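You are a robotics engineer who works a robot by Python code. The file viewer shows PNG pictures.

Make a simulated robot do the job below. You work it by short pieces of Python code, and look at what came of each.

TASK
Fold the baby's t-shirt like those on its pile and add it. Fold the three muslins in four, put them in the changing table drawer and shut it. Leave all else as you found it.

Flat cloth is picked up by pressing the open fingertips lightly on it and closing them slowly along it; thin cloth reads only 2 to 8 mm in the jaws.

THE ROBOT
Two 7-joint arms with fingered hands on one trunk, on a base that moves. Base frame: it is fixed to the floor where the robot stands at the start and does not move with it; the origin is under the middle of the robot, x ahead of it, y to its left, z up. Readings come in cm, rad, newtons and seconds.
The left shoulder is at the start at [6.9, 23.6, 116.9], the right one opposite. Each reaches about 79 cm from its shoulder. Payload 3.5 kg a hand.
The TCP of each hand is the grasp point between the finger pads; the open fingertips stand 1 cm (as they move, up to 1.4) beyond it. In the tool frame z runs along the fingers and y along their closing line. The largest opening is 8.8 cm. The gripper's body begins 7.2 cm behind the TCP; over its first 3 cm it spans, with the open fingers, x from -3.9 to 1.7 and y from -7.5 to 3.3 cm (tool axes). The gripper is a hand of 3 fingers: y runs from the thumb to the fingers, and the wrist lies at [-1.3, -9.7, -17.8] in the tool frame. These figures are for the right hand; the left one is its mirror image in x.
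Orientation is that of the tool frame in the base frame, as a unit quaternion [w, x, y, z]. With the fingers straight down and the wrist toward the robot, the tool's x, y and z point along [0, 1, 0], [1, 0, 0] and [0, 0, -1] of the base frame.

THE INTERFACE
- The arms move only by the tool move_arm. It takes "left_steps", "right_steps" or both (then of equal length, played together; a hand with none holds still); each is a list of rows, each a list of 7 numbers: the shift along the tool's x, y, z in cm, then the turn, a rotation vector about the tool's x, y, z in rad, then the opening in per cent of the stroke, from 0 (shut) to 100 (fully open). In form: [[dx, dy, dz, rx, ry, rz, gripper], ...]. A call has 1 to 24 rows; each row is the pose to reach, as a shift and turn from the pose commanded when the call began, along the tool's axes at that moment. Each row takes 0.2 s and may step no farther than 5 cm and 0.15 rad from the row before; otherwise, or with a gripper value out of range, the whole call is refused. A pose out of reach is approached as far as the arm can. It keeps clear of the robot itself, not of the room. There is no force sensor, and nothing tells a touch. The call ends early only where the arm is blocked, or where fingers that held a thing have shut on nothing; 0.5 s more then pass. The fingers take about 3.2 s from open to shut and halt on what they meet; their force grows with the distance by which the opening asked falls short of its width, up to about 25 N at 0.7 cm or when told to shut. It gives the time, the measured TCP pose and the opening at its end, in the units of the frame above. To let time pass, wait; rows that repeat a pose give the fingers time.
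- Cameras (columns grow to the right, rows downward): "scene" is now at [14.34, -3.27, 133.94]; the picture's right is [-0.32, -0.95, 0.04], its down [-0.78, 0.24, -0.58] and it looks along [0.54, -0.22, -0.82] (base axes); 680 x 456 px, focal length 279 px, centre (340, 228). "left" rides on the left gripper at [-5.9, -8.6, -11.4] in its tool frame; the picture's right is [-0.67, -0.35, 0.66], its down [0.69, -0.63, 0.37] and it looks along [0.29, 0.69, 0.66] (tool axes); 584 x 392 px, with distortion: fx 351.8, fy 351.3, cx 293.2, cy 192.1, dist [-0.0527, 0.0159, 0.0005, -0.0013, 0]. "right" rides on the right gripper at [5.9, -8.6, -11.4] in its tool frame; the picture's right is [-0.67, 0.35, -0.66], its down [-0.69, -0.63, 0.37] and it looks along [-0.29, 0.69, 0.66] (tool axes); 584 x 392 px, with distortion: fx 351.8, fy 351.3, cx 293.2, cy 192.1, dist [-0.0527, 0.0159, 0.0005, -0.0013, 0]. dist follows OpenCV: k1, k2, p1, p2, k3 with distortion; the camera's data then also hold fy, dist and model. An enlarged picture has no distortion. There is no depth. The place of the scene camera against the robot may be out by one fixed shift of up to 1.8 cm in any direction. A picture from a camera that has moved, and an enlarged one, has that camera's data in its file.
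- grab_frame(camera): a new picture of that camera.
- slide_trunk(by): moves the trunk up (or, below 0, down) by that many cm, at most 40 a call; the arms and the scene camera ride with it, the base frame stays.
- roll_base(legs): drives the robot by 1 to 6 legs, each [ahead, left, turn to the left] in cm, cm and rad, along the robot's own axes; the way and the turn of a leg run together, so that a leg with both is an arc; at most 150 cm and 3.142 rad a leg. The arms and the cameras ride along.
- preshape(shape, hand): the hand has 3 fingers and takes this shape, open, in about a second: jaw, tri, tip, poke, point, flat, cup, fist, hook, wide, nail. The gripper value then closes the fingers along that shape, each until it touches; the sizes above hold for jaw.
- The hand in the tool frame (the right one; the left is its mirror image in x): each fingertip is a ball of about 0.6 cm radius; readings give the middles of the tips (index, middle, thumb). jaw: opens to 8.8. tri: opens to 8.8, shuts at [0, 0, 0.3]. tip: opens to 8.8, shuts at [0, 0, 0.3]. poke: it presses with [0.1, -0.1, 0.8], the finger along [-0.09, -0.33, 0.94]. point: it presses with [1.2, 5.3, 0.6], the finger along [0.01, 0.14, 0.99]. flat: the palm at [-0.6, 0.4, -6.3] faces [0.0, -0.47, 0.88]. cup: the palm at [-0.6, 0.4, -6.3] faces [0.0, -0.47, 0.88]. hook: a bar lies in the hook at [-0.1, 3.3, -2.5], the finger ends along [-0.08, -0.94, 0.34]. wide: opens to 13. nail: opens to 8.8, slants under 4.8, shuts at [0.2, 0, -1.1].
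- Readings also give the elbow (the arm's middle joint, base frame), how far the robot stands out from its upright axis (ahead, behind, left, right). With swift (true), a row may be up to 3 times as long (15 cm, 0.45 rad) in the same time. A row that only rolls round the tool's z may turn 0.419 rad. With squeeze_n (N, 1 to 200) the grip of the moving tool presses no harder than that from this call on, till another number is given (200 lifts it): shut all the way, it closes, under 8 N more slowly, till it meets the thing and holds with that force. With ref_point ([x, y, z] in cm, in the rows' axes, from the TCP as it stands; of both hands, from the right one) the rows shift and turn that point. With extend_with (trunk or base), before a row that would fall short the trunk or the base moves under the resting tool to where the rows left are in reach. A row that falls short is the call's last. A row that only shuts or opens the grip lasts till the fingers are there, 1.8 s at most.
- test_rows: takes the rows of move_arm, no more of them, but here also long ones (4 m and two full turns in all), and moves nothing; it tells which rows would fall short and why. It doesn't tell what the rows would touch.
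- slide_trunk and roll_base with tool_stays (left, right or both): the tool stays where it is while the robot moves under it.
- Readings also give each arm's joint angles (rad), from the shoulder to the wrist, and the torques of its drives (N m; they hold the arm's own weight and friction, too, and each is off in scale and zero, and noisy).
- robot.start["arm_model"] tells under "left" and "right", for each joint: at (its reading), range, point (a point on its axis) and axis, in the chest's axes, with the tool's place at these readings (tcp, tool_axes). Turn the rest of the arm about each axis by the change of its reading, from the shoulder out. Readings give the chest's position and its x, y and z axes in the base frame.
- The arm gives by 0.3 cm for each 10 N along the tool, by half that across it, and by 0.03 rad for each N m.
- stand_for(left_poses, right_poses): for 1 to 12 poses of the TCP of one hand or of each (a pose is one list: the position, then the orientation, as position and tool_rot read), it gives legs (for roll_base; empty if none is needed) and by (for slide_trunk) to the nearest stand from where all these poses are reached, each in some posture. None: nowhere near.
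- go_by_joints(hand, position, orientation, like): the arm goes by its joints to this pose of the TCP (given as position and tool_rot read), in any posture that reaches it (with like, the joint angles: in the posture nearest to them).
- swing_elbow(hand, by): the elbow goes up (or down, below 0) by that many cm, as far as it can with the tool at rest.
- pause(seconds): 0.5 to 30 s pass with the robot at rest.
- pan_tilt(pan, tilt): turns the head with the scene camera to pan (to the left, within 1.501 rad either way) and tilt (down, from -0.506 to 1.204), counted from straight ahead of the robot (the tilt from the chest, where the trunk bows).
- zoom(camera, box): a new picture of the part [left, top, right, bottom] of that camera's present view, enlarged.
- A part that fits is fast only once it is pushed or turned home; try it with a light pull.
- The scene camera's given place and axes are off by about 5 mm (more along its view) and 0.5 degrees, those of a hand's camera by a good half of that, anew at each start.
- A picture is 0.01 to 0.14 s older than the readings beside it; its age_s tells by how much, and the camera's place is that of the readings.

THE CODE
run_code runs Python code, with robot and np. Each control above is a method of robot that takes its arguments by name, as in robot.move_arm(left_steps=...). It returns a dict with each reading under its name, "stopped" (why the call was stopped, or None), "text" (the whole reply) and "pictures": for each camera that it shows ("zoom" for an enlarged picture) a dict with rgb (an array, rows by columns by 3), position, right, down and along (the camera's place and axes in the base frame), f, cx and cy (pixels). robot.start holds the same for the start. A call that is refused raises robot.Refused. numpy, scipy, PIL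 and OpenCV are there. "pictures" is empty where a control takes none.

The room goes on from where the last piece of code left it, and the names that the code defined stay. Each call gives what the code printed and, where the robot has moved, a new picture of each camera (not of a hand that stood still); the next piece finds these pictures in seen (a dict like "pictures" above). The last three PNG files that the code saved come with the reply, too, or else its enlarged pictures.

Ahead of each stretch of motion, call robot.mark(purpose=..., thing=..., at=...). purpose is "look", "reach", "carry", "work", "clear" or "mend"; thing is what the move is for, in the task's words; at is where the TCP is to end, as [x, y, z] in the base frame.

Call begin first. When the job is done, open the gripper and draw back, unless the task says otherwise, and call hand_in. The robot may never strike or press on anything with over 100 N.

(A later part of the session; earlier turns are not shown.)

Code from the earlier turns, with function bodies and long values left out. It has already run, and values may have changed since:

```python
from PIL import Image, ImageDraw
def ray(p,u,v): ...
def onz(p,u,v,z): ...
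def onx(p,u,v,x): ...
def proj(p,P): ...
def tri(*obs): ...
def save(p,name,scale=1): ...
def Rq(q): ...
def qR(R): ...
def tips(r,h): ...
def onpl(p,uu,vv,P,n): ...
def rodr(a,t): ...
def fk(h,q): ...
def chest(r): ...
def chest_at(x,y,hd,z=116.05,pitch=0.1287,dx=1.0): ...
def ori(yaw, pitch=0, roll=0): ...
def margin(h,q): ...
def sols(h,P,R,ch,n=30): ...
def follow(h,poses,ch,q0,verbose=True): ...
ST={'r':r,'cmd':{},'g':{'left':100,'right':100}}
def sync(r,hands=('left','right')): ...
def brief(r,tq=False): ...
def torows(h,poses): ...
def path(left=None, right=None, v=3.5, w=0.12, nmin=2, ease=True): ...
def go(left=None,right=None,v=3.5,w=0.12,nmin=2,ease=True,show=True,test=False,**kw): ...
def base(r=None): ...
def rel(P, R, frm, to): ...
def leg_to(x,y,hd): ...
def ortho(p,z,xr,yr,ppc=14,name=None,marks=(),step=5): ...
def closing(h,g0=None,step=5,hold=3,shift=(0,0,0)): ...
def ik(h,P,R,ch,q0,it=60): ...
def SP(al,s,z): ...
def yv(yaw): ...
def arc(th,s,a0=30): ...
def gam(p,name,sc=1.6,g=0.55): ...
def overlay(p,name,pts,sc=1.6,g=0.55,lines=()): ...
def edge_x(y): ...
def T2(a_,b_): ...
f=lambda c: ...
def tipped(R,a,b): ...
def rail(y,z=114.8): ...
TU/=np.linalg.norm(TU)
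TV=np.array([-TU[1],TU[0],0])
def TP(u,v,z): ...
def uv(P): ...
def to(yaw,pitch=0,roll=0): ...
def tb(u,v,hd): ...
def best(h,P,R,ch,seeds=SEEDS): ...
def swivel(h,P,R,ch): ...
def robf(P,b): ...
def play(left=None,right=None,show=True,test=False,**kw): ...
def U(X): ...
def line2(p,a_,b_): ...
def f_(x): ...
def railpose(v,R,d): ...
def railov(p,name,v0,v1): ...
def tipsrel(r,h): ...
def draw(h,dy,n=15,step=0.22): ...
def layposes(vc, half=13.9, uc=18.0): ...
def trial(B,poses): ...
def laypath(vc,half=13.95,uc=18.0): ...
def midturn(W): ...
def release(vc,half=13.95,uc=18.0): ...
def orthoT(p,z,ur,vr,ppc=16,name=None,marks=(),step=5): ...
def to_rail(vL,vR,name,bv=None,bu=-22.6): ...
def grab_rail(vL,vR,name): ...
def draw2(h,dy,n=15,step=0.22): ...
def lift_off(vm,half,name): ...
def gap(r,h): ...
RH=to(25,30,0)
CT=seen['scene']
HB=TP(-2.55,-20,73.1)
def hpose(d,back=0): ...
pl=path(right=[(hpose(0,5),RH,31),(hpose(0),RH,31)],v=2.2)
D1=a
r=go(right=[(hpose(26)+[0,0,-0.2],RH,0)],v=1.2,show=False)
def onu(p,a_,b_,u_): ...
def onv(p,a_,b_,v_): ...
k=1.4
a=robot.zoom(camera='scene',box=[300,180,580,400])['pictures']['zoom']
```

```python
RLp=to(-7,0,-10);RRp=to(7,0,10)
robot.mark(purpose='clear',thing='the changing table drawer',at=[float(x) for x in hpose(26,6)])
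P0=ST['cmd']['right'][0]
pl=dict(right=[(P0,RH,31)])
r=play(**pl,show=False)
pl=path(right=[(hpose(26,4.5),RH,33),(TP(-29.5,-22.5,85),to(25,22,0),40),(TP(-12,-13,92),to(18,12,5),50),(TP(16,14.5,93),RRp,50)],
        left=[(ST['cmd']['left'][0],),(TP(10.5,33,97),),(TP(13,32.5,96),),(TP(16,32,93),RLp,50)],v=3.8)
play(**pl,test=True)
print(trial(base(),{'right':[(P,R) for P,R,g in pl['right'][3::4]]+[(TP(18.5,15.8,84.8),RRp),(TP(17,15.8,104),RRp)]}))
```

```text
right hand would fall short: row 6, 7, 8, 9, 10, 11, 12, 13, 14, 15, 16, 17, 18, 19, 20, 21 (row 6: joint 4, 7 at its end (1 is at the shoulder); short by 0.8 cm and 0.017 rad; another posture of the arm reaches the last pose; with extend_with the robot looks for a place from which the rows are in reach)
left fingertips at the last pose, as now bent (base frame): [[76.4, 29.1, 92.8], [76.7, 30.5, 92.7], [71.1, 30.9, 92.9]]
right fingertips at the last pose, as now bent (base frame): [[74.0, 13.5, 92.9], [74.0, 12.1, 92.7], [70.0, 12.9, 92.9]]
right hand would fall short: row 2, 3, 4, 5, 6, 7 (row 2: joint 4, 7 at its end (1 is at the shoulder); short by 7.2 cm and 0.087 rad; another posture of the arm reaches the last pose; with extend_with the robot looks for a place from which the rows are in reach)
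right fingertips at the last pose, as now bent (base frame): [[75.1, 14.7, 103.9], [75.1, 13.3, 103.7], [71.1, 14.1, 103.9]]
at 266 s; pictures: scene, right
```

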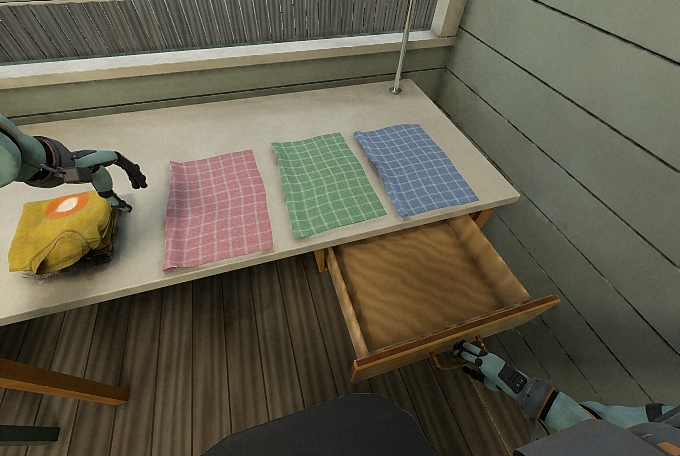

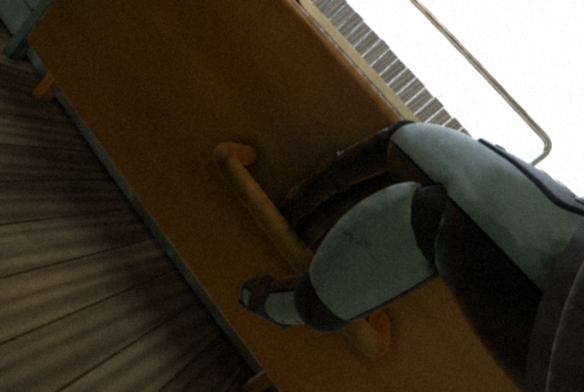

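```python
for name,wp in [('a',[(hpose(26,4.5),RH),(TP(-28.5,-27,84),to(25,26,0)),(TP(-14,-25,88),to(25,24,0)),(TP(0,-12,93),to(20,15,5)),(TP(16,14.5,93),RRp)]),
                ('b',[(hpose(26,4.5),RH),(TP(-28.5,-26,84),to(25,30,10)),(TP(-12,-23,88),to(22,26,12)),(TP(2,-10,93),to(15,12,12)),(TP(16,14.5,93),RRp)])]:
    pl=path(right=[(P,R,g) for (P,R),g in zip(wp,(33,38,45,50,50))],v=3.8)
    print(name,len(pl['right']));play(**pl,test=True)
    print(trial(base(),{'right':wp+[(TP(18.5,15.8,84.8),RRp),(TP(17,15.8,104),RRp)]}))
```

```text
a 23
right hand would fall short: row 4, 5, 6, 7, 8, 9 (row 4: joint 7 at its end (1 is at the shoulder); short by 3.0 cm and 0.017 rad; another posture of the arm reaches the last pose; with extend_with the robot looks for a place from which the rows are in reach)
right fingertips at the last pose, as now bent (base frame): [[74.0, 13.5, 92.9], [74.0, 12.1, 92.7], [70.0, 12.9, 92.9]]
right hand would fall short: row 2, 3, 5, 6, 7 (row 2: joint 7 at its end (1 is at the shoulder); short by 5.0 cm and 0.035 rad; another posture of the arm reaches the last pose; with extend_with the robot looks for a place from which the rows are in reach)
right fingertips at the last pose, as now bent (base frame): [[75.1, 14.7, 103.9], [75.1, 13.3, 103.7], [71.1, 14.1, 103.9]]
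b 22
right hand would fall short: row 3, 4, 5, 6, 7, 8, 9, 10 (row 3: joint 7 at its end (1 is at the shoulder); short by 2.3 cm and 0.035 rad; another posture of the arm reaches the last pose; with extend_with the robot looks for a place from which the rows are in reach)
right fingertips at the last pose, as now bent (base frame): [[74.0, 13.5, 92.9], [74.0, 12.1, 92.7], [70.0, 12.9, 92.9]]
right hand would fall short: row 2, 3 (row 2: joint 7 at its end (1 is at the shoulder); short by 6.8 cm and 0.157 rad; another posture of the arm reaches the last pose; with extend_with the robot looks for a place from which the rows are in reach)
right fingertips at the last pose, as now bent (base frame): [[75.1, 14.7, 103.9], [75.1, 13.3, 103.7], [71.1, 14.1, 103.9]]
at 266 s; pictures: scene
```

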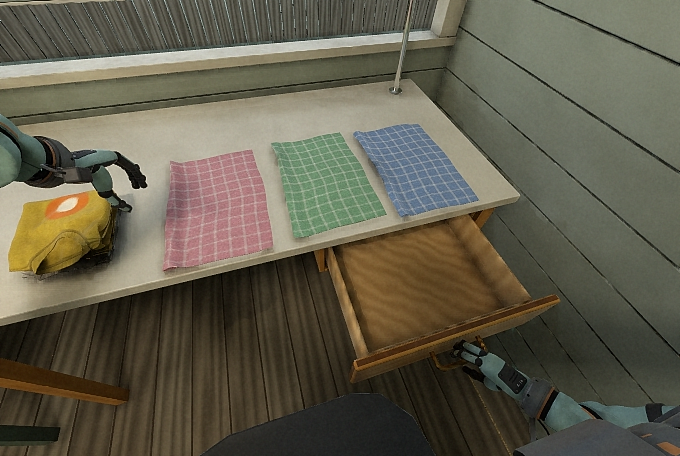

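```python
ok=[]
for yaw in (0,12,25,40):
  for pit in (0,15,35):
    for ro in (-20,0):
        wp=[(hpose(26,4.5),RH),(TP(-30.5,-28,84.5),to((yaw+25)/2,(pit+30)/2,ro/2)),(TP(-15,-26,90),to(yaw,pit,ro)),(TP(0,-11,93),to((yaw+7)/2,pit/2,(ro+10)/2)),(TP(16,14.5,93),RRp)]
        pl=path(right=[(P,R,g) for (P,R),g in zip(wp,(33,38,45,50,50))],v=4.2)
        ps=pl['right'][:24]
        t=robot.test_rows(right_steps=torows('right',ps))['text'].split('\n')[0]
        print(yaw,pit,ro,len(pl['right']),t[:130])
```

```text
0 0 -20 25 right hand would fall short: row 7, 8, 9, 10, 11, 12, 13, 14, 15, 16, 17, 18, 19, 20, 21, 22, 23, 24 (row 7: joint 1, 4 at its end
0 0 0 24 right hand would fall short: row 5 (row 5: joint 7 at its end (1 is at the shoulder); short by 2.7 cm and 0.122 rad; another postu
0 15 -20 24 right hand would fall short: row 7, 8, 9, 10, 11, 12, 13, 14, 15, 16, 17, 18, 19, 20, 21, 22, 23, 24 (row 7: joint 4 at its end (1
0 15 0 24 right hand would fall short: row 4, 5, 6, 7, 8, 17, 18, 19, 20, 21, 22, 23, 24 (row 4: joint 1, 7 at its end (1 is at the shoulder
0 35 -20 24 right hand would fall short: row 9, 10, 11, 12, 13, 14, 15, 16, 17, 18, 19, 20, 21, 22, 23, 24 (row 9: joint 4 at its end (1 is at
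0 35 0 24 right hand would fall short: row 4, 5, 6, 7, 8 (row 4: joint 7 at its end (1 is at the shoulder); short by 3.4 cm and 0.07 rad; an
12 0 -20 24 right hand would fall short: row 7, 8, 9, 10, 11, 12, 13, 14, 15, 16, 17, 18, 19, 20, 21, 22, 23, 24 (row 7: joint 4, 7 at its end
12 0 0 24 right hand would fall short: row 4, 5, 17, 18, 19, 20, 21, 22, 23, 24 (row 4: joint 7 at its end (1 is at the shoulder); short by 
12 15 -20 24 right hand would fall short: row 7, 8, 9, 10, 11, 12, 13, 14, 15, 16, 17, 18, 19, 20, 21, 22, 23, 24 (row 7: joint 1, 4, 7 at its 
12 15 0 24 right hand would fall short: row 4, 5, 6, 7, 8, 17, 18, 19, 20, 21, 22, 23, 24 (row 4: joint 7 at its end (1 is at the shoulder); 
12 35 -20 24 every row is in reach
12 35 0 24 right hand would fall short: row 4, 5, 6, 7, 8, 9, 10, 11, 17, 18, 19, 20, 21, 22, 23, 24 (row 4: joint 7 at its end (1 is at the 
25 0 -20 24 right hand would fall short: row 7, 8, 9, 10, 17, 18, 19, 20, 21, 22, 23, 24 (row 7: joint 2, 4, 7 at its end (1 is at the shoulde
25 0 0 24 right hand would fall short: row 4, 5, 6, 7, 17, 18, 19, 20, 21, 22, 23, 24 (row 4: joint 7 at its end (1 is at the shoulder); sho
25 15 -20 24 right hand would fall short: row 17, 18, 19, 20, 21, 22, 23, 24 (row 17: joint 1, 2 at its end (1 is at the shoulder); short by 2.
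25 15 0 24 right hand would fall short: row 4, 5, 6, 7, 8, 9 (row 4: joint 7 at its end (1 is at the shoulder); short by 2.1 cm and 0.035 rad
25 35 -20 24 right hand would fall short: row 5 (row 5: joint 1, 7 at its end (1 is at the shoulder); short by 1.0 cm and 0.017 rad; another po
25 35 0 24 right hand would fall short: row 4, 5, 6, 7, 8, 9, 10 (row 4: joint 7 at its end (1 is at the shoulder); short by 4.4 cm and 0.035
40 0 -20 24 right hand would fall short: row 17, 18, 19, 20, 21, 22, 23, 24 (row 17: joint 1, 2 at its end (1 is at the shoulder); short by 2.
40 0 0 24 right hand would fall short: row 4, 5, 6, 7, 8, 9, 10, 11, 18, 19, 20, 21, 22, 23, 24 (row 4: joint 7 at its end (1 is at the shou
40 15 -20 24 right hand would fall short: row 17, 18, 19, 20, 21, 22, 23, 24 (row 17: joint 1, 2 at its end (1 is at the shoulder); short by 2.
40 15 0 24 right hand would fall short: row 4, 5, 6, 7, 8, 9, 10, 11, 12, 13 (row 4: joint 7 at its end (1 is at the shoulder); short by 4.4 
40 35 -20 24 right hand would fall short: row 4, 5, 6, 7 (row 4: joint 7 at its end (1 is at the shoulder); short by 2.4 cm and 0.035 rad; anot
40 35 0 24 right hand would fall short: row 4, 5, 6, 7, 8, 9, 10, 11, 12, 17, 18, 19, 20, 21, 22, 23, 24 (row 4: joint 7 at its end (1 is at
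at 266 s; pictures: scene
```

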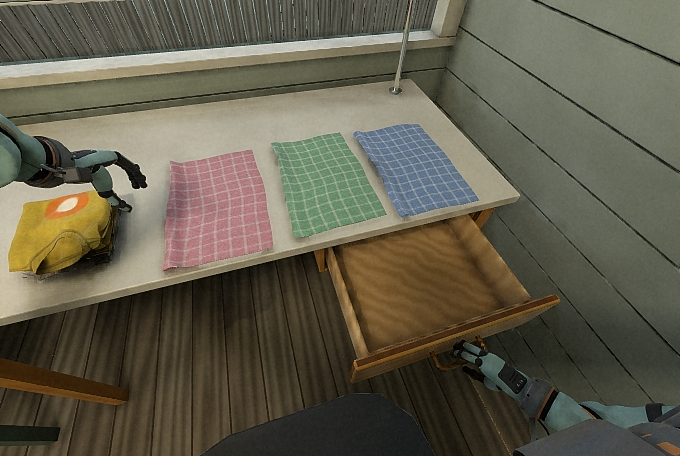

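```python
yaw,pit,ro=40,15,-20
wp=[(hpose(26,4.5),RH),(TP(-30.5,-28,84.5),to((yaw+25)/2,(pit+30)/2,ro/2)),(TP(-15,-26,93),to(yaw,pit,ro))]
pl=path(right=[(P,R,g) for (P,R),g in zip(wp,(33,40,50))],v=4)
r=play(**pl)
Pt=TP(16,14.5,94)
q,e,el,w=ik('right',Pt,RRp,chest(r),[1.1,0.5,-0.8,1.2,1.2,-1.3,0.9]);print(q,e,el)
robot.mark(purpose='reach',thing='the pink muslin',at=[float(x) for x in TP(18.5,15.8,84.8)])
r=robot.go_by_joints(hand='right',position=[float(x) for x in Pt],orientation=qR(RRp),like=[float(x) for x in q]);sync(r);brief(r)
r=robot.pan_tilt(pan=0.0,tilt=0.75)
a=robot.zoom(camera='scene',box=[200,100,440,290])['pictures']['zoom']
orthoT(a,84.4,(-4,40),(4,42),name='b.png');orthoT(seen['scene'] if False else CT,84.4,(-4,40),(4,42),name='a.png')
```

```text
t 268.5 stopped None base [9.28, 18.14, -0.108] chest [10.21, 17.83, 116.2] out [63.0, 26.0, 52.0, 54.0]
  l [68.22 32.02 96.95] err [-0.15  0.04  0.09] 0.003 w 4.26 el [40.8, 58.9, 107.6] q [ 0.97  0.97 -0.61  1.75  1.46 -1.46  1.03] tips [[-0.48, 2.86, 0.38], [0.88, 2.79, 0.3], [0.0, -2.79, 0.19]]
  r [ 37.18 -24.32  93.14] err [-0.1   0.05  0.14] 0.002 w 4.26 el [14.4, -29.7, 134.8] q [-0.11  2.36 -0.83  2.43 -1.13 -0.8   2.8 ] tips [[0.45, 2.59, 0.32], [-0.99, 2.83, 0.25], [-0.05, -2.77, 0.25]]
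[ 1.27  0.35 -0.81  1.22  1.1  -1.46  1.3 ] 0.002954791660283576 [ 41.48 -10.62 106.49]
t 272.2 stopped None base [9.28, 18.14, -0.108] chest [10.43, 17.99, 116.08] out [69.0, 26.0, 52.0, 33.0]
  l [68.25 32.18 96.91] err [0. 0. 0.] 0.000 w 4.26 el [40.8, 59.1, 107.6] q [ 0.97  0.98 -0.61  1.76  1.47 -1.47  1.04] tips [[-0.48, 2.86, 0.38], [0.88, 2.79, 0.3], [0.0, -2.79, 0.19]]
  r [72.13 12.88 94.04] err [0. 0. 0.] 0.000 w 4.28 el [41.4, -10.8, 106.1] q [ 1.26  0.35 -0.79  1.25  1.1  -1.5   1.32] tips [[0.45, 2.59, 0.32], [-0.99, 2.83, 0.25], [0.0, -2.78, 0.36]]
at 273 s; pictures: scene, right, b.png, a.png
```

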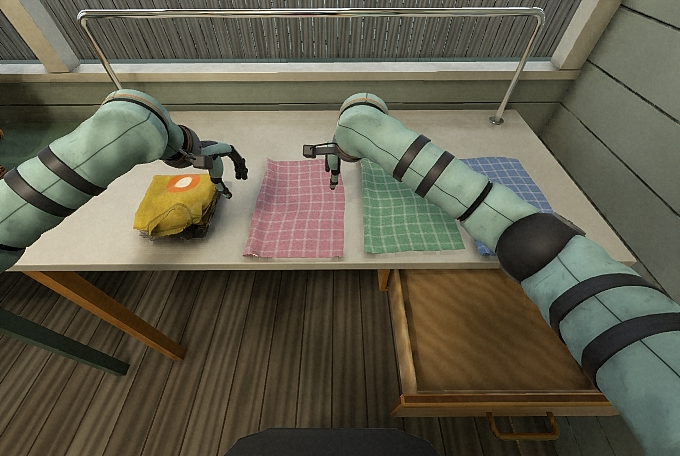

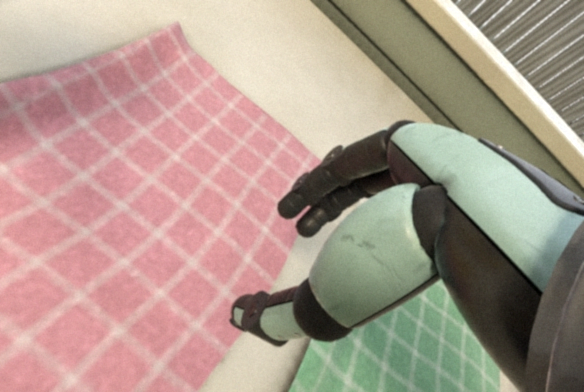

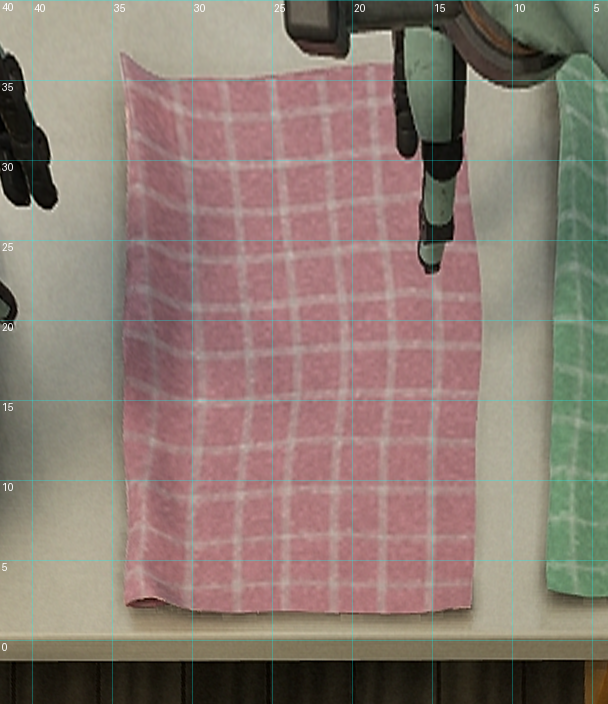

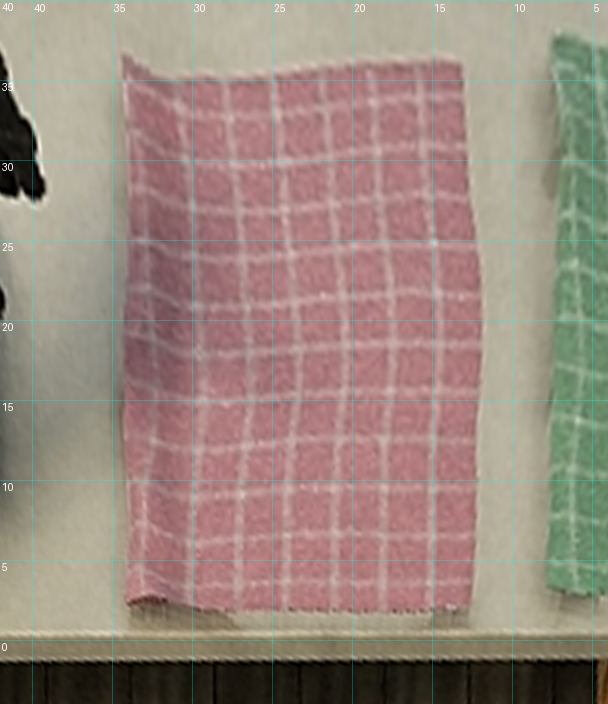

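```python
Rp=robot.grab_frame(camera='right')['pictures']['right'];Lp=robot.grab_frame(camera='left')['pictures']['left']
def two(pl_,pr_,z,ur,vr,name,ppc=18,marks=()):
    A_=orthoT(pl_,z,ur,vr,ppc=ppc,marks=marks);B_=orthoT(pr_,z,ur,vr,ppc=ppc,marks=marks)
    I=Image.new('RGB',(A_.width*2,A_.height));I.paste(A_,(0,0));I.paste(B_,(A_.width,0));I.save(name)
two(Lp,Rp,84.35,(0,38),(8,38),'a.png')
```

```text
at 273 s; pictures: a.png
```

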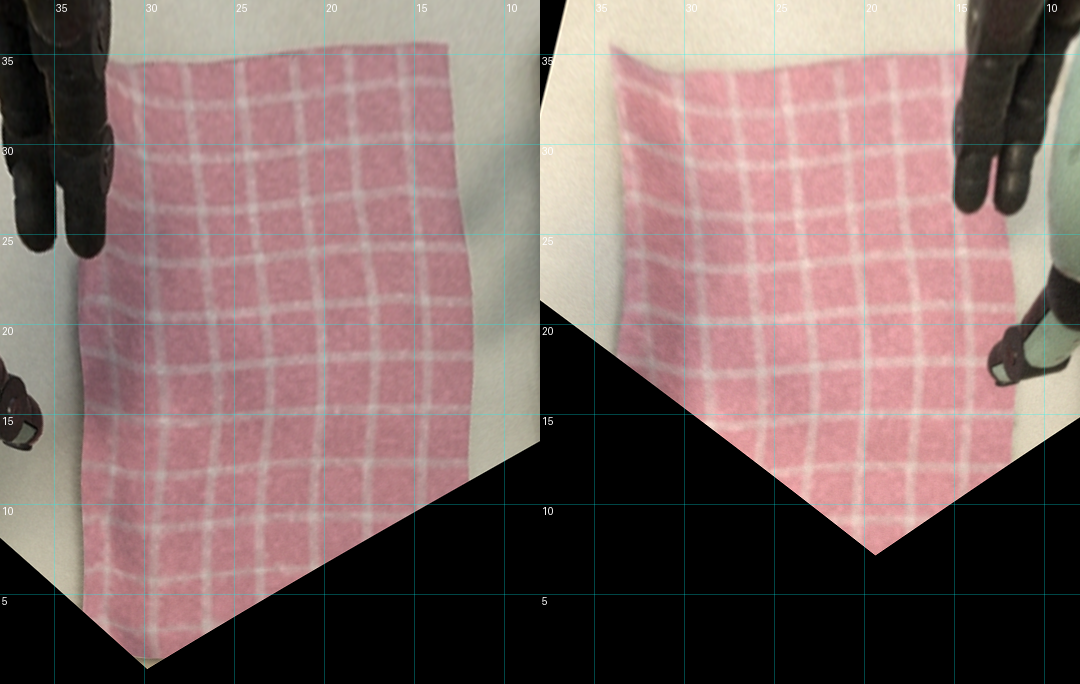

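```python
def press_mid(uL,vL,uR,vR,name,RL_=None,RR_=None,z=84.8):
    RL_=RLp if RL_ is None else RL_;RR_=RRp if RR_ is None else RR_
    robot.mark(purpose='reach',thing=name,at=[float(x) for x in TP(uR,vR,z)])
    r=go(left=[(TP(uL-0.3,vL+0.3,89),RL_,50),(TP(uL,vL,86),RL_,50),(TP(uL,vL,z),RL_,50)],right=[(TP(uR-0.3,vR-0.3,89),RR_,50),(TP(uR,vR,86),RR_,50),(TP(uR,vR,z),RR_,50)],v=2.6,show=False)
    brief(r,True);print([U(x) for x in tips(r,'left')],[U(x) for x in tips(r,'right')]);return r
ST['g']={'left':50,'right':50}
r=press_mid(17.9,30.3,18.55,15.7,'the pink muslin')
```

```text
t 275.3 stopped None base [9.28, 18.14, -0.108] chest [10.16, 17.98, 116.12] out [72.0, 26.0, 44.0, 30.0]
  l [75.59 28.33 85.21] err [-0.05 -0.03  0.41] 0.012 w 4.33 el [43.1, 50.9, 102.3] q [ 0.98  0.65 -0.71  1.26  1.14 -1.15  0.88] tips [[-0.48, 2.86, 0.38], [0.88, 2.79, 0.3], [0.0, -2.79, 0.19]]
    tq [11.49, 2.59, 1.83, 1.62, 0.18, -0.39, 0.15]
  r [74.87 13.71 85.19] err [ 0.04 -0.06  0.39] 0.013 w 4.35 el [41.0, -6.6, 104.2] q [ 1.24  0.2  -0.85  0.88  0.93 -1.13  1.1 ] tips [[0.45, 2.59, 0.32], [-0.9, 2.91, 0.26], [0.06, -2.74, 0.25]]
    tq [9.95, 1.19, 1.83, 0.78, 0.49, -0.65, -0.01]
[array([20.63, 29.38, 84.95]), array([20.73, 30.73, 84.8 ]), array([15.08, 30.58, 84.99])] [array([21.11, 16.47, 84.98]), array([21.6 , 15.18, 84.82]), array([15.87, 15.4 , 84.92])]
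at 275 s; pictures: scene, right, left
```

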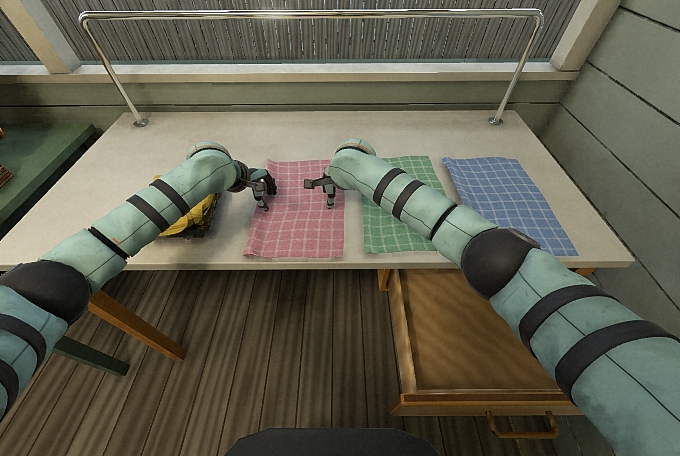

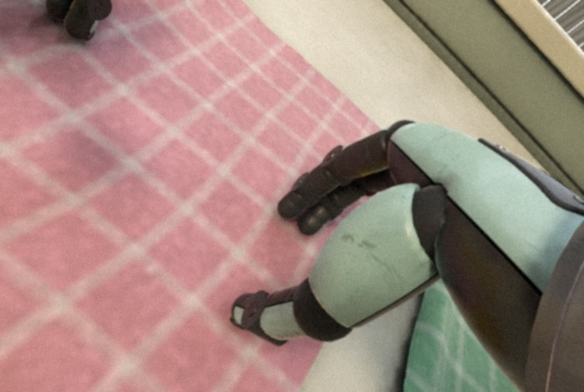

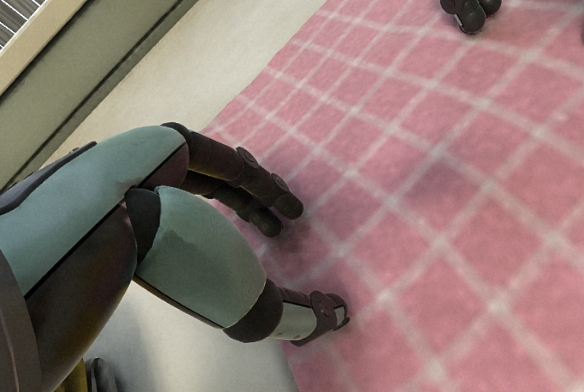

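```python
ps={c:robot.grab_frame(camera=c)['pictures'][c] for c in ('scene','left','right')}
save(ps['scene'],'s.png',1.6);save(ps['left'],'l.png',1.3);save(ps['right'],'r.png',1.3)
brief(ST['r'],True)
```

```text
t 275.3 stopped None base [9.28, 18.14, -0.108] chest [10.16, 17.98, 116.12] out [72.0, 26.0, 44.0, 30.0]
  l [75.59 28.33 85.21] err [-0.05 -0.03  0.41] 0.012 w 4.33 el [43.1, 50.9, 102.3] q [ 0.98  0.65 -0.71  1.26  1.14 -1.15  0.88] tips [[-0.48, 2.86, 0.38], [0.88, 2.79, 0.3], [0.0, -2.79, 0.19]]
    tq [11.49, 2.59, 1.83, 1.62, 0.18, -0.39, 0.15]
  r [74.87 13.71 85.19] err [ 0.04 -0.06  0.39] 0.013 w 4.35 el [41.0, -6.6, 104.2] q [ 1.24  0.2  -0.85  0.88  0.93 -1.13  1.1 ] tips [[0.45, 2.59, 0.32], [-0.9, 2.91, 0.26], [0.06, -2.74, 0.25]]
    tq [9.95, 1.19, 1.83, 0.78, 0.49, -0.65, -0.01]
at 275 s; pictures: s.png, l.png, r.png
```

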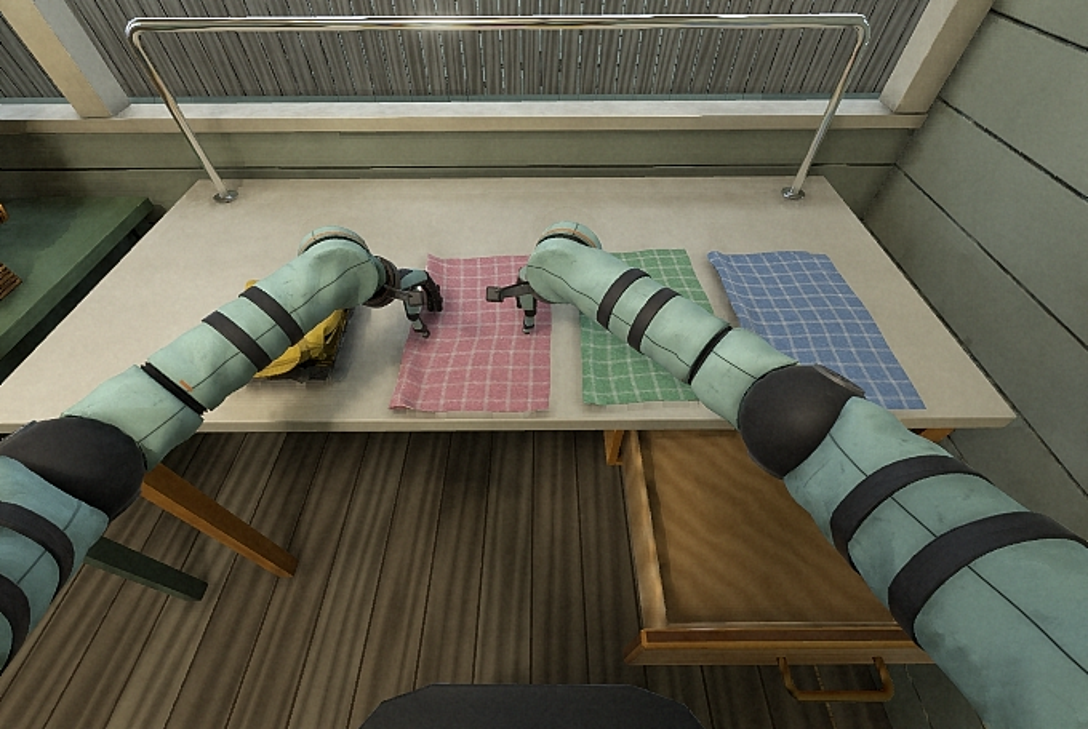

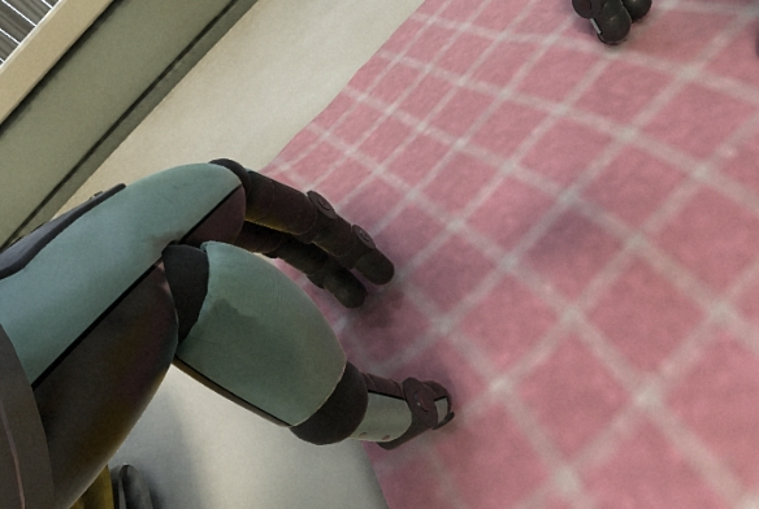

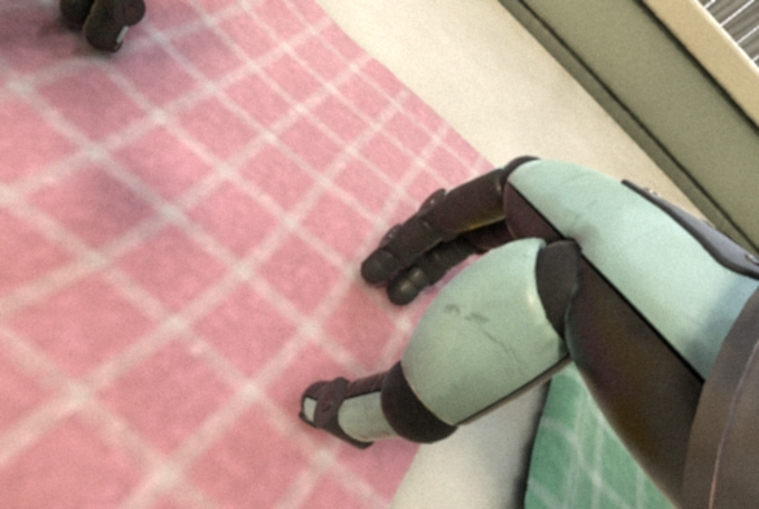

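```python
robot.mark(purpose='work',thing='pink muslin',at=[float(x) for x in TP(18.55,15.7,91)])
r=play(left=closing('left',hold=1),right=closing('right',hold=1),squeeze_n=15)
r=go(left=[(TP(17.9,30.3,91),RLp,0)],right=[(TP(18.55,15.7,91),RRp,0)],v=1.6)
```

```text
t 278.2 stopped None base [9.28, 18.14, -0.108] chest [10.28, 17.97, 116.09] out [70.0, 26.0, 44.0, 30.0]
  l [75.64 28.21 85.06] err [-0.   -0.15  0.26] 0.006 w 0.95 el [43.1, 50.8, 102.3] q [ 0.99  0.65 -0.71  1.25  1.14 -1.15  0.88] tips [[-0.59, 0.81, 0.34], [0.86, 0.88, 0.09], [-0.17, -0.29, -0.06]]
  r [74.91 13.75 85.05] err [ 0.08 -0.02  0.25] 0.012 w 0.99 el [41.0, -6.6, 104.1] q [ 1.24  0.2  -0.85  0.88  0.93 -1.13  1.1 ] tips [[0.48, 0.91, 0.21], [-0.9, 0.83, 0.13], [0.08, -0.31, -0.04]]
t 281.1 stopped None base [9.28, 18.14, -0.108] chest [10.47, 17.97, 116.08] out [70.0, 26.0, 45.0, 31.0]
  l [75.62 28.19 91.05] err [-0.02 -0.17  0.05] 0.003 w 0.67 el [44.0, 51.7, 104.8] q [ 1.05  0.71 -0.68  1.35  1.24 -1.31  0.97] tips [[-0.59, 0.81, 0.34], [0.87, 0.6, 0.1], [-0.17, -0.29, -0.06]]
  r [74.9  13.68 91.  ] err [ 0.07 -0.09  0.  ] 0.006 w 0.51 el [41.7, -7.9, 106.0] q [ 1.28  0.26 -0.78  1.01  1.02 -1.32  1.17] tips [[0.57, 0.82, 0.24], [-0.92, 0.58, 0.18], [0.11, -0.3, 0.14]]
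at 281 s; pictures: scene, right, left
```

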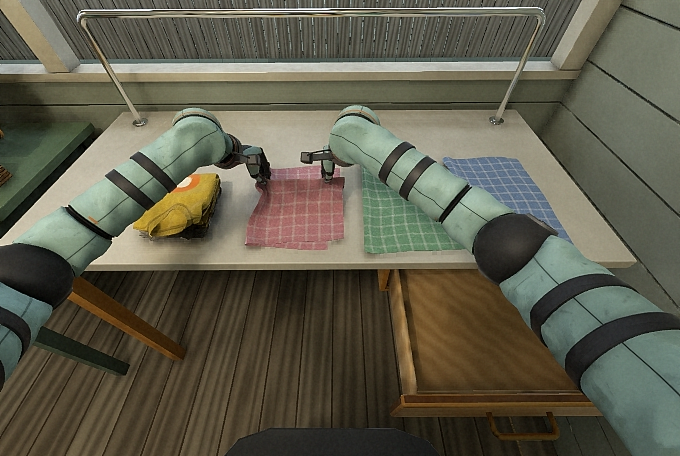

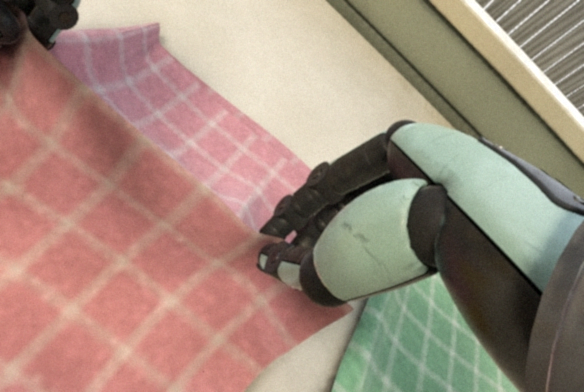

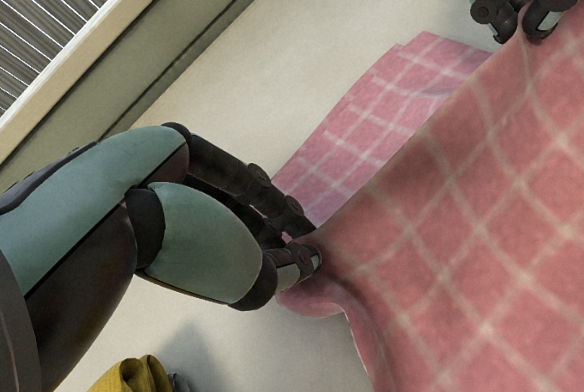

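```python
z1=robot.zoom(camera='scene',box=[225,140,375,265])['pictures']['zoom']
z2=robot.zoom(camera='left',box=[240,0,584,300])['pictures']['zoom']
z3=robot.zoom(camera='right',box=[0,0,380,392])['pictures']['zoom']
save(z1,'z1.png');save(z2,'z2.png');save(z3,'z3.png')
```

```text
at 281 s; pictures: z1.png, z2.png, z3.png
```

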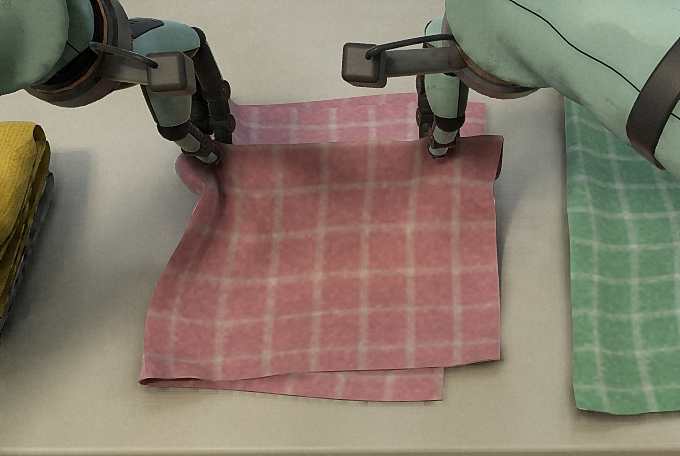

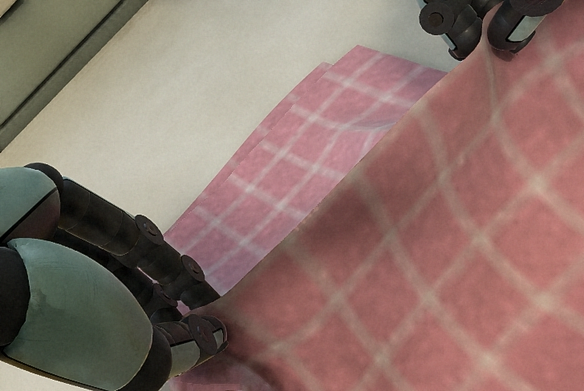

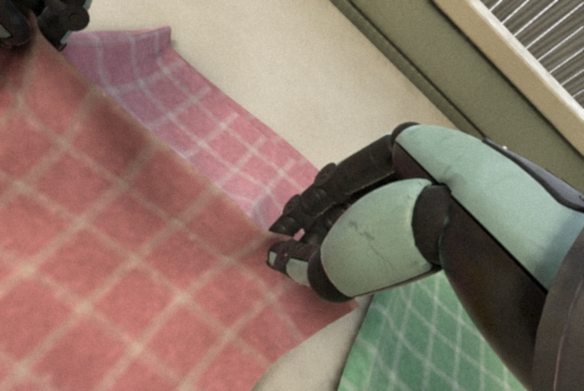

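```python
for nm,px in dict(top_near_right=(500,359),low_near_right=(442,400),near_left=(140,383),top_far_right=(486,103),far2=(417,93)).items():
    print(nm,U(onz(z1,*px,84.4)))
for nm,px in dict(top_far_right=(358,45),low_far_right=(322,62),low_far_right2=(334,65)).items():
    print(nm,U(onz(z2,*px,84.4)))
```

```text
top_near_right [ 6.81 12.3  84.4 ]
low_near_right [ 3.73 15.82 84.4 ]
near_left [ 5.07 34.22 84.4 ]
top_far_right [31.78 13.05 84.4 ]
far2 [33.04 18.45 84.4 ]
top_far_right [31.33 13.07 84.4 ]
low_far_right [32.61 15.   84.4 ]
low_far_right2 [31.54 14.91 84.4 ]
at 281 s; pictures: none, as the robot has not moved
```

```python
robot.mark(purpose='mend',thing='pink muslin',at=[float(x) for x in TP(18.45,17.9,87.2)])
r=go(right=[(TP(18.5,15.9,89.2),RRp,0)],v=1.2,show=False)
r=go(right=[(TP(18.5,15.9,89.2),RRp,28),(TP(18.45,17.4,88.8),RRp,50),(TP(18.45,17.9,87.2),RRp,55)],v=1.2)
z1=robot.zoom(camera='scene',box=[225,140,375,265])['pictures']['zoom'];save(z1,'z1.png')
```

```text
t 285.2 stopped None base [9.28, 18.14, -0.108] chest [10.48, 17.99, 116.08] out [72.0, 26.0, 45.0, 30.0]
  l [75.63 28.19 91.03] err [-0.01 -0.17  0.03] 0.003 w 0.67 el [44.0, 51.7, 104.8] q [ 1.05  0.71 -0.68  1.35  1.24 -1.31  0.97] tips [[-0.59, 0.81, 0.34], [0.87, 0.6, 0.1], [-0.17, -0.29, -0.06]]
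  r [74.99 15.89 87.17] err [ 0.04 -0.08 -0.03] 0.006 w 4.69 el [41.4, -5.3, 105.1] q [ 1.28  0.17 -0.82  0.88  0.94 -1.2   1.13] tips [[0.49, 2.92, 0.31], [-0.86, 3.01, 0.27], [0.0, -3.13, 0.26]]
at 285 s; pictures: scene, right, z1.png
```

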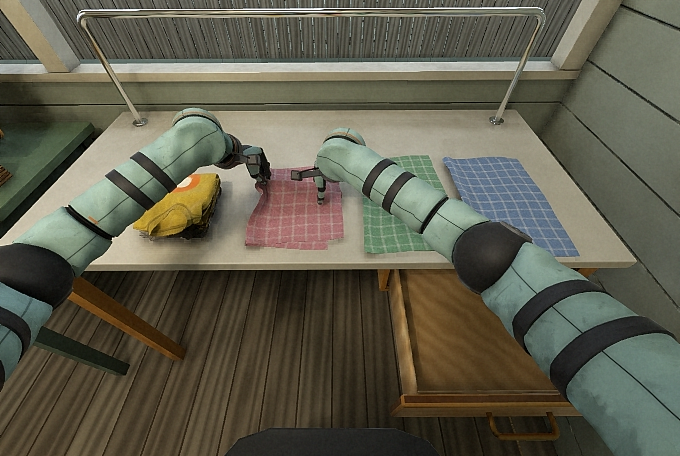

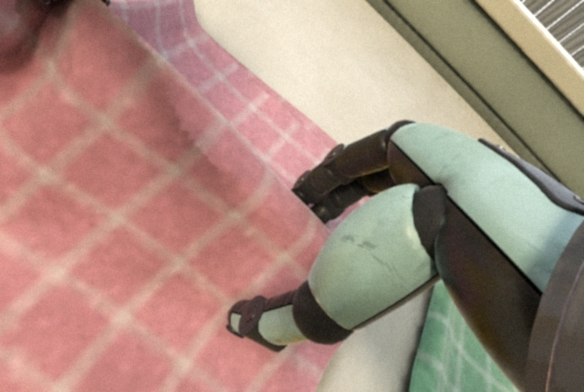

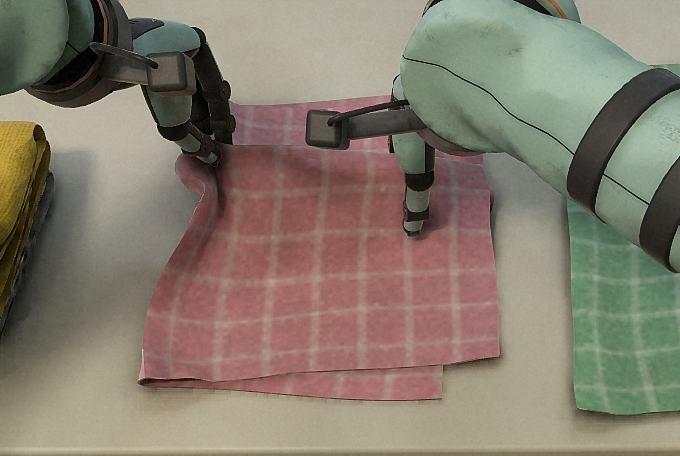

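```python
pl_=robot.grab_frame(camera='left')['pictures']['left'];save(pl_,'l.png',1.5)
z3=robot.zoom(camera='right',box=[120,100,420,392])['pictures']['zoom'];save(z3,'z3.png')
z2=robot.zoom(camera='left',box=[380,0,584,160])['pictures']['zoom'];save(z2,'z2.png')
```

```text
at 285 s; pictures: l.png, z3.png, z2.png
```

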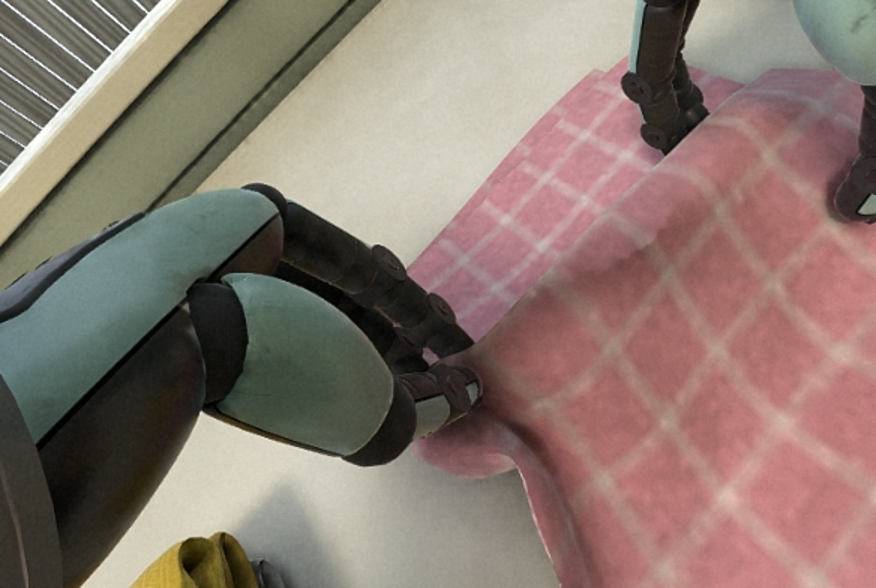

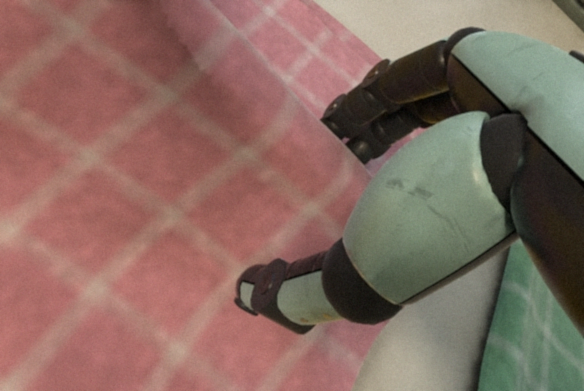

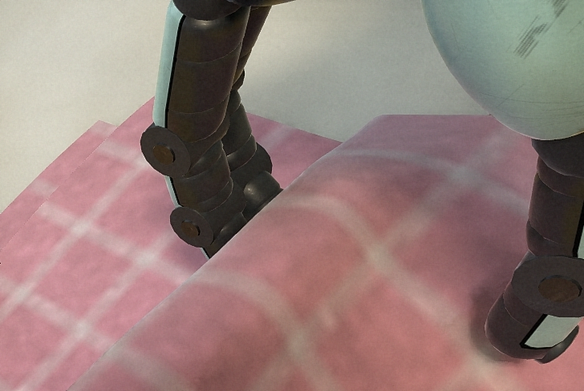

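```python
pr_=seen['right'] if 'right' in seen else None
def enh(p,name,sc=1.5):
    import cv2
    im=p['rgb'];lab=cv2.cvtColor(im,cv2.COLOR_RGB2LAB);lab[...,0]=cv2.createCLAHE(4.0,(4,4)).apply(lab[...,0]);im=cv2.cvtColor(lab,cv2.COLOR_LAB2RGB)
    save(im,name,sc)
enh(z2,'z2.png');enh(z3,'z3.png');enh(z1,'z1.png')
print([U(x) for x in tips(ST['r'],'right')])
```

```text
[array([21.33, 18.73, 86.96]), array([21.59, 17.42, 86.76]), array([15.39, 17.48, 86.9 ])]
at 285 s; pictures: z2.png, z3.png, z1.png
```

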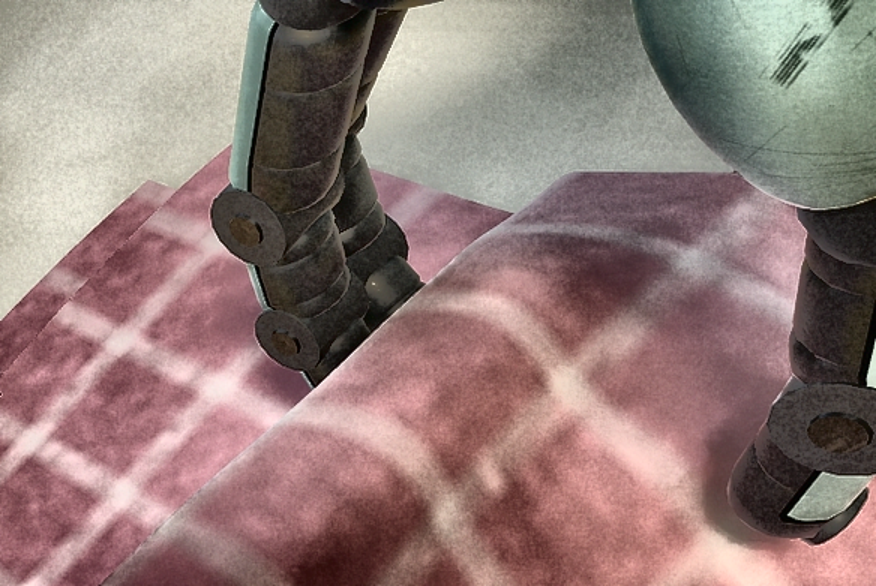

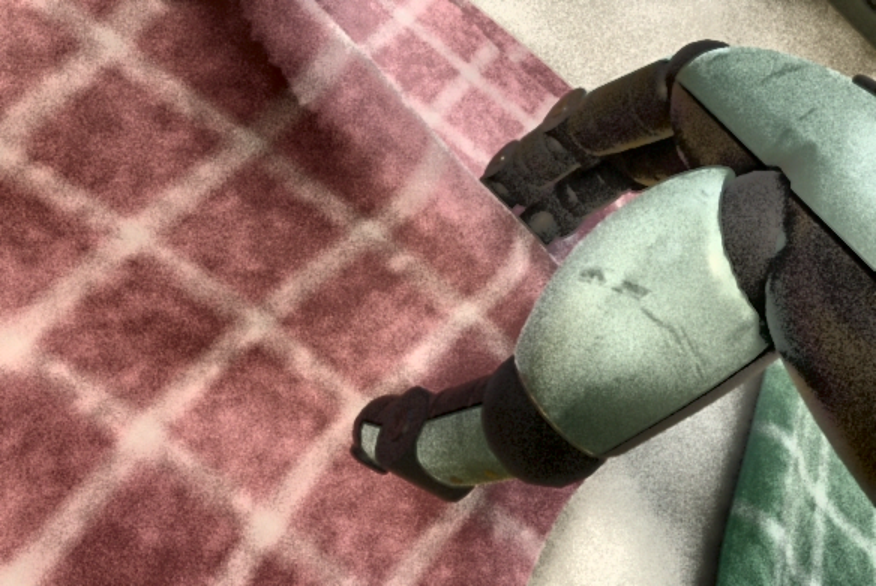

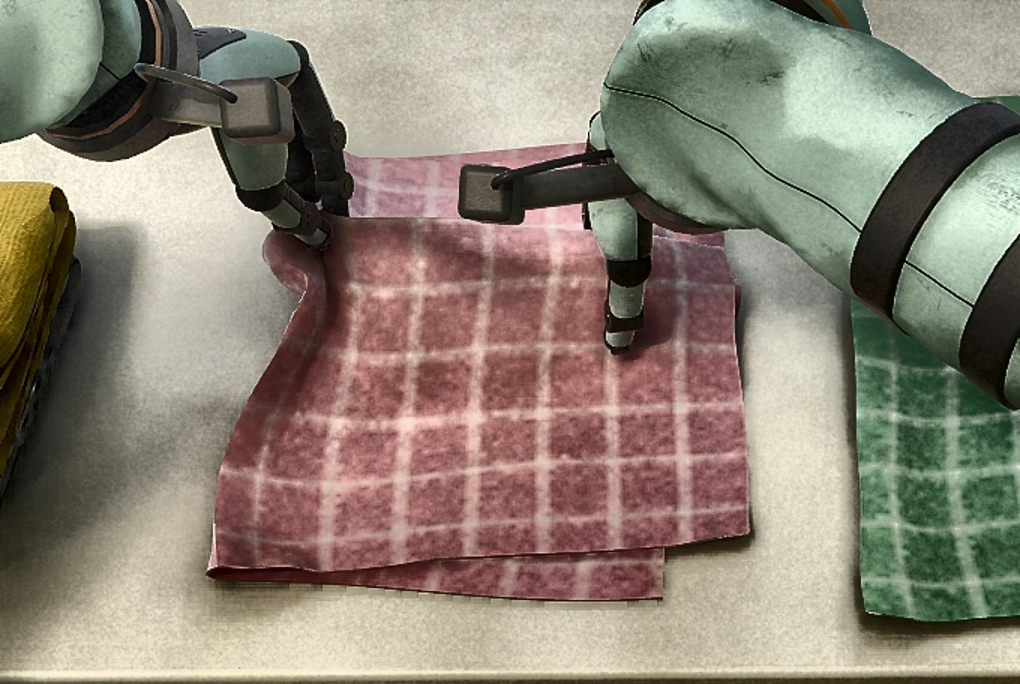

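```python
for nm,a,b in [('5th x thumb line',(565,385),(470,315)),('5th x next',(445,505),(368,230))]:
    X,e=tri((z2,a[0]/1.5,a[1]/1.5),(z3,b[0]/1.5,b[1]/1.5));print(nm,U(X),e)
X,e=tri((z1,550/1.5,287/1.5),(z3,368/1.5,230/1.5));print(U(X),e)
X,e=tri((z1,545/1.5,347/1.5),(z3,258/1.5,325/1.5));print('4th',U(X),e)
X,e=tri((z1,543/1.5,412/1.5),(z3,140/1.5,435/1.5));print('3rd',U(X),e)
X,e=tri((z1,613/1.5,410/1.5),(z3,265/1.5,525/1.5));print('3rd thumbline',U(X),e)
X,e=tri((z2,450/1.5,298/1.5),(z3,522/1.5,250/1.5));print('top',U(X),e)
```

```text
5th x thumb line [19.22 17.34 86.61] [0.1, 0.1]
5th x next [18.26 20.38 87.79] [0.18, 0.18]
[16.65 20.61 89.49] [0.23, 0.23]
4th [15.2  20.9  87.24] [0.23, 0.23]
3rd [13.19 21.05 85.21] [0.2, 0.2]
3rd thumbline [13.45 18.13 85.07] [0.11, 0.11]
top [21.09 17.36 87.52] [0.16, 0.16]
at 285 s; pictures: none, as the robot has not moved
```

```python
R8=to(7,10,10)
# thumb offset in table coords
def thumb_off(R,y=-3.13): 
    d=R.apply([0,y,0.26]);return np.array([d@TU,d@TV,d[2]])
o=thumb_off(R8);print(o)
tgt=np.array([7.7,13.7,84.55])-o;print(tgt)
robot.mark(purpose='mend',thing='pink muslin',at=[float(x) for x in TP(tgt[0]-3.2,tgt[1],tgt[2])])
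r=go(right=[(TP(18.5,17.3,90.4),RRp,55),(TP(13.5,15.2,90.2),to(7,6,10),55),(TP(tgt[0],tgt[1],86.6),R8,55),(TP(*tgt),R8,55)],v=2.6)
brief(r,True);print([U(x) for x in tips(r,'right')])
z1=robot.zoom(camera='scene',box=[225,140,375,265])['pictures']['zoom'];save(z1,'z1.png')
```

```text
[-3.02 -0.33 -0.8 ]
[10.72 14.03 85.35]
t 287.1 stopped None base [9.28, 18.14, -0.108] chest [10.23, 17.97, 116.15] out [69.0, 26.0, 45.0, 36.0]
  l [75.51 28.17 91.1 ] err [-0.13 -0.19  0.1 ] 0.003 w 0.67 el [44.0, 51.7, 104.8] q [ 1.05  0.71 -0.68  1.34  1.24 -1.31  0.96] tips [[-0.59, 0.81, 0.34], [0.87, 0.6, 0.1], [-0.17, -0.29, -0.06]]
  r [66.81 12.72 85.57] err [-0.06 -0.16  0.22] 0.007 w 4.65 el [36.4, -14.4, 98.8] q [ 0.97  0.41 -0.9   1.55  0.68 -1.32  1.47] tips [[0.49, 2.92, 0.31], [-0.86, 3.01, 0.27], [0.09, -2.99, 0.18]]
t 287.1 stopped None base [9.28, 18.14, -0.108] chest [10.23, 17.97, 116.15] out [69.0, 26.0, 45.0, 36.0]
  l [75.51 28.17 91.1 ] err [-0.13 -0.19  0.1 ] 0.003 w 0.67 el [44.0, 51.7, 104.8] q [ 1.05  0.71 -0.68  1.34  1.24 -1.31  0.96] tips [[-0.59, 0.81, 0.34], [0.87, 0.6, 0.1], [-0.17, -0.29, -0.06]]
    tq [16.46, 4.23, 4.47, 2.49, -0.19, 0.2, 0.17]
  r [66.81 12.72 85.57] err [-0.06 -0.16  0.22] 0.007 w 4.65 el [36.4, -14.4, 98.8] q [ 0.97  0.41 -0.9   1.55  0.68 -1.32  1.47] tips [[0.49, 2.92, 0.31], [-0.86, 3.01, 0.27], [0.09, -2.99, 0.18]]
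    tq [9.53, 1.52, 3.33, 1.05, 0.16, -0.34, -0.11]
[array([13.5 , 14.76, 85.86]), array([13.79, 13.45, 85.68]), array([ 7.77, 13.6 , 84.89])]
at 287 s; pictures: scene, right, z1.png
```

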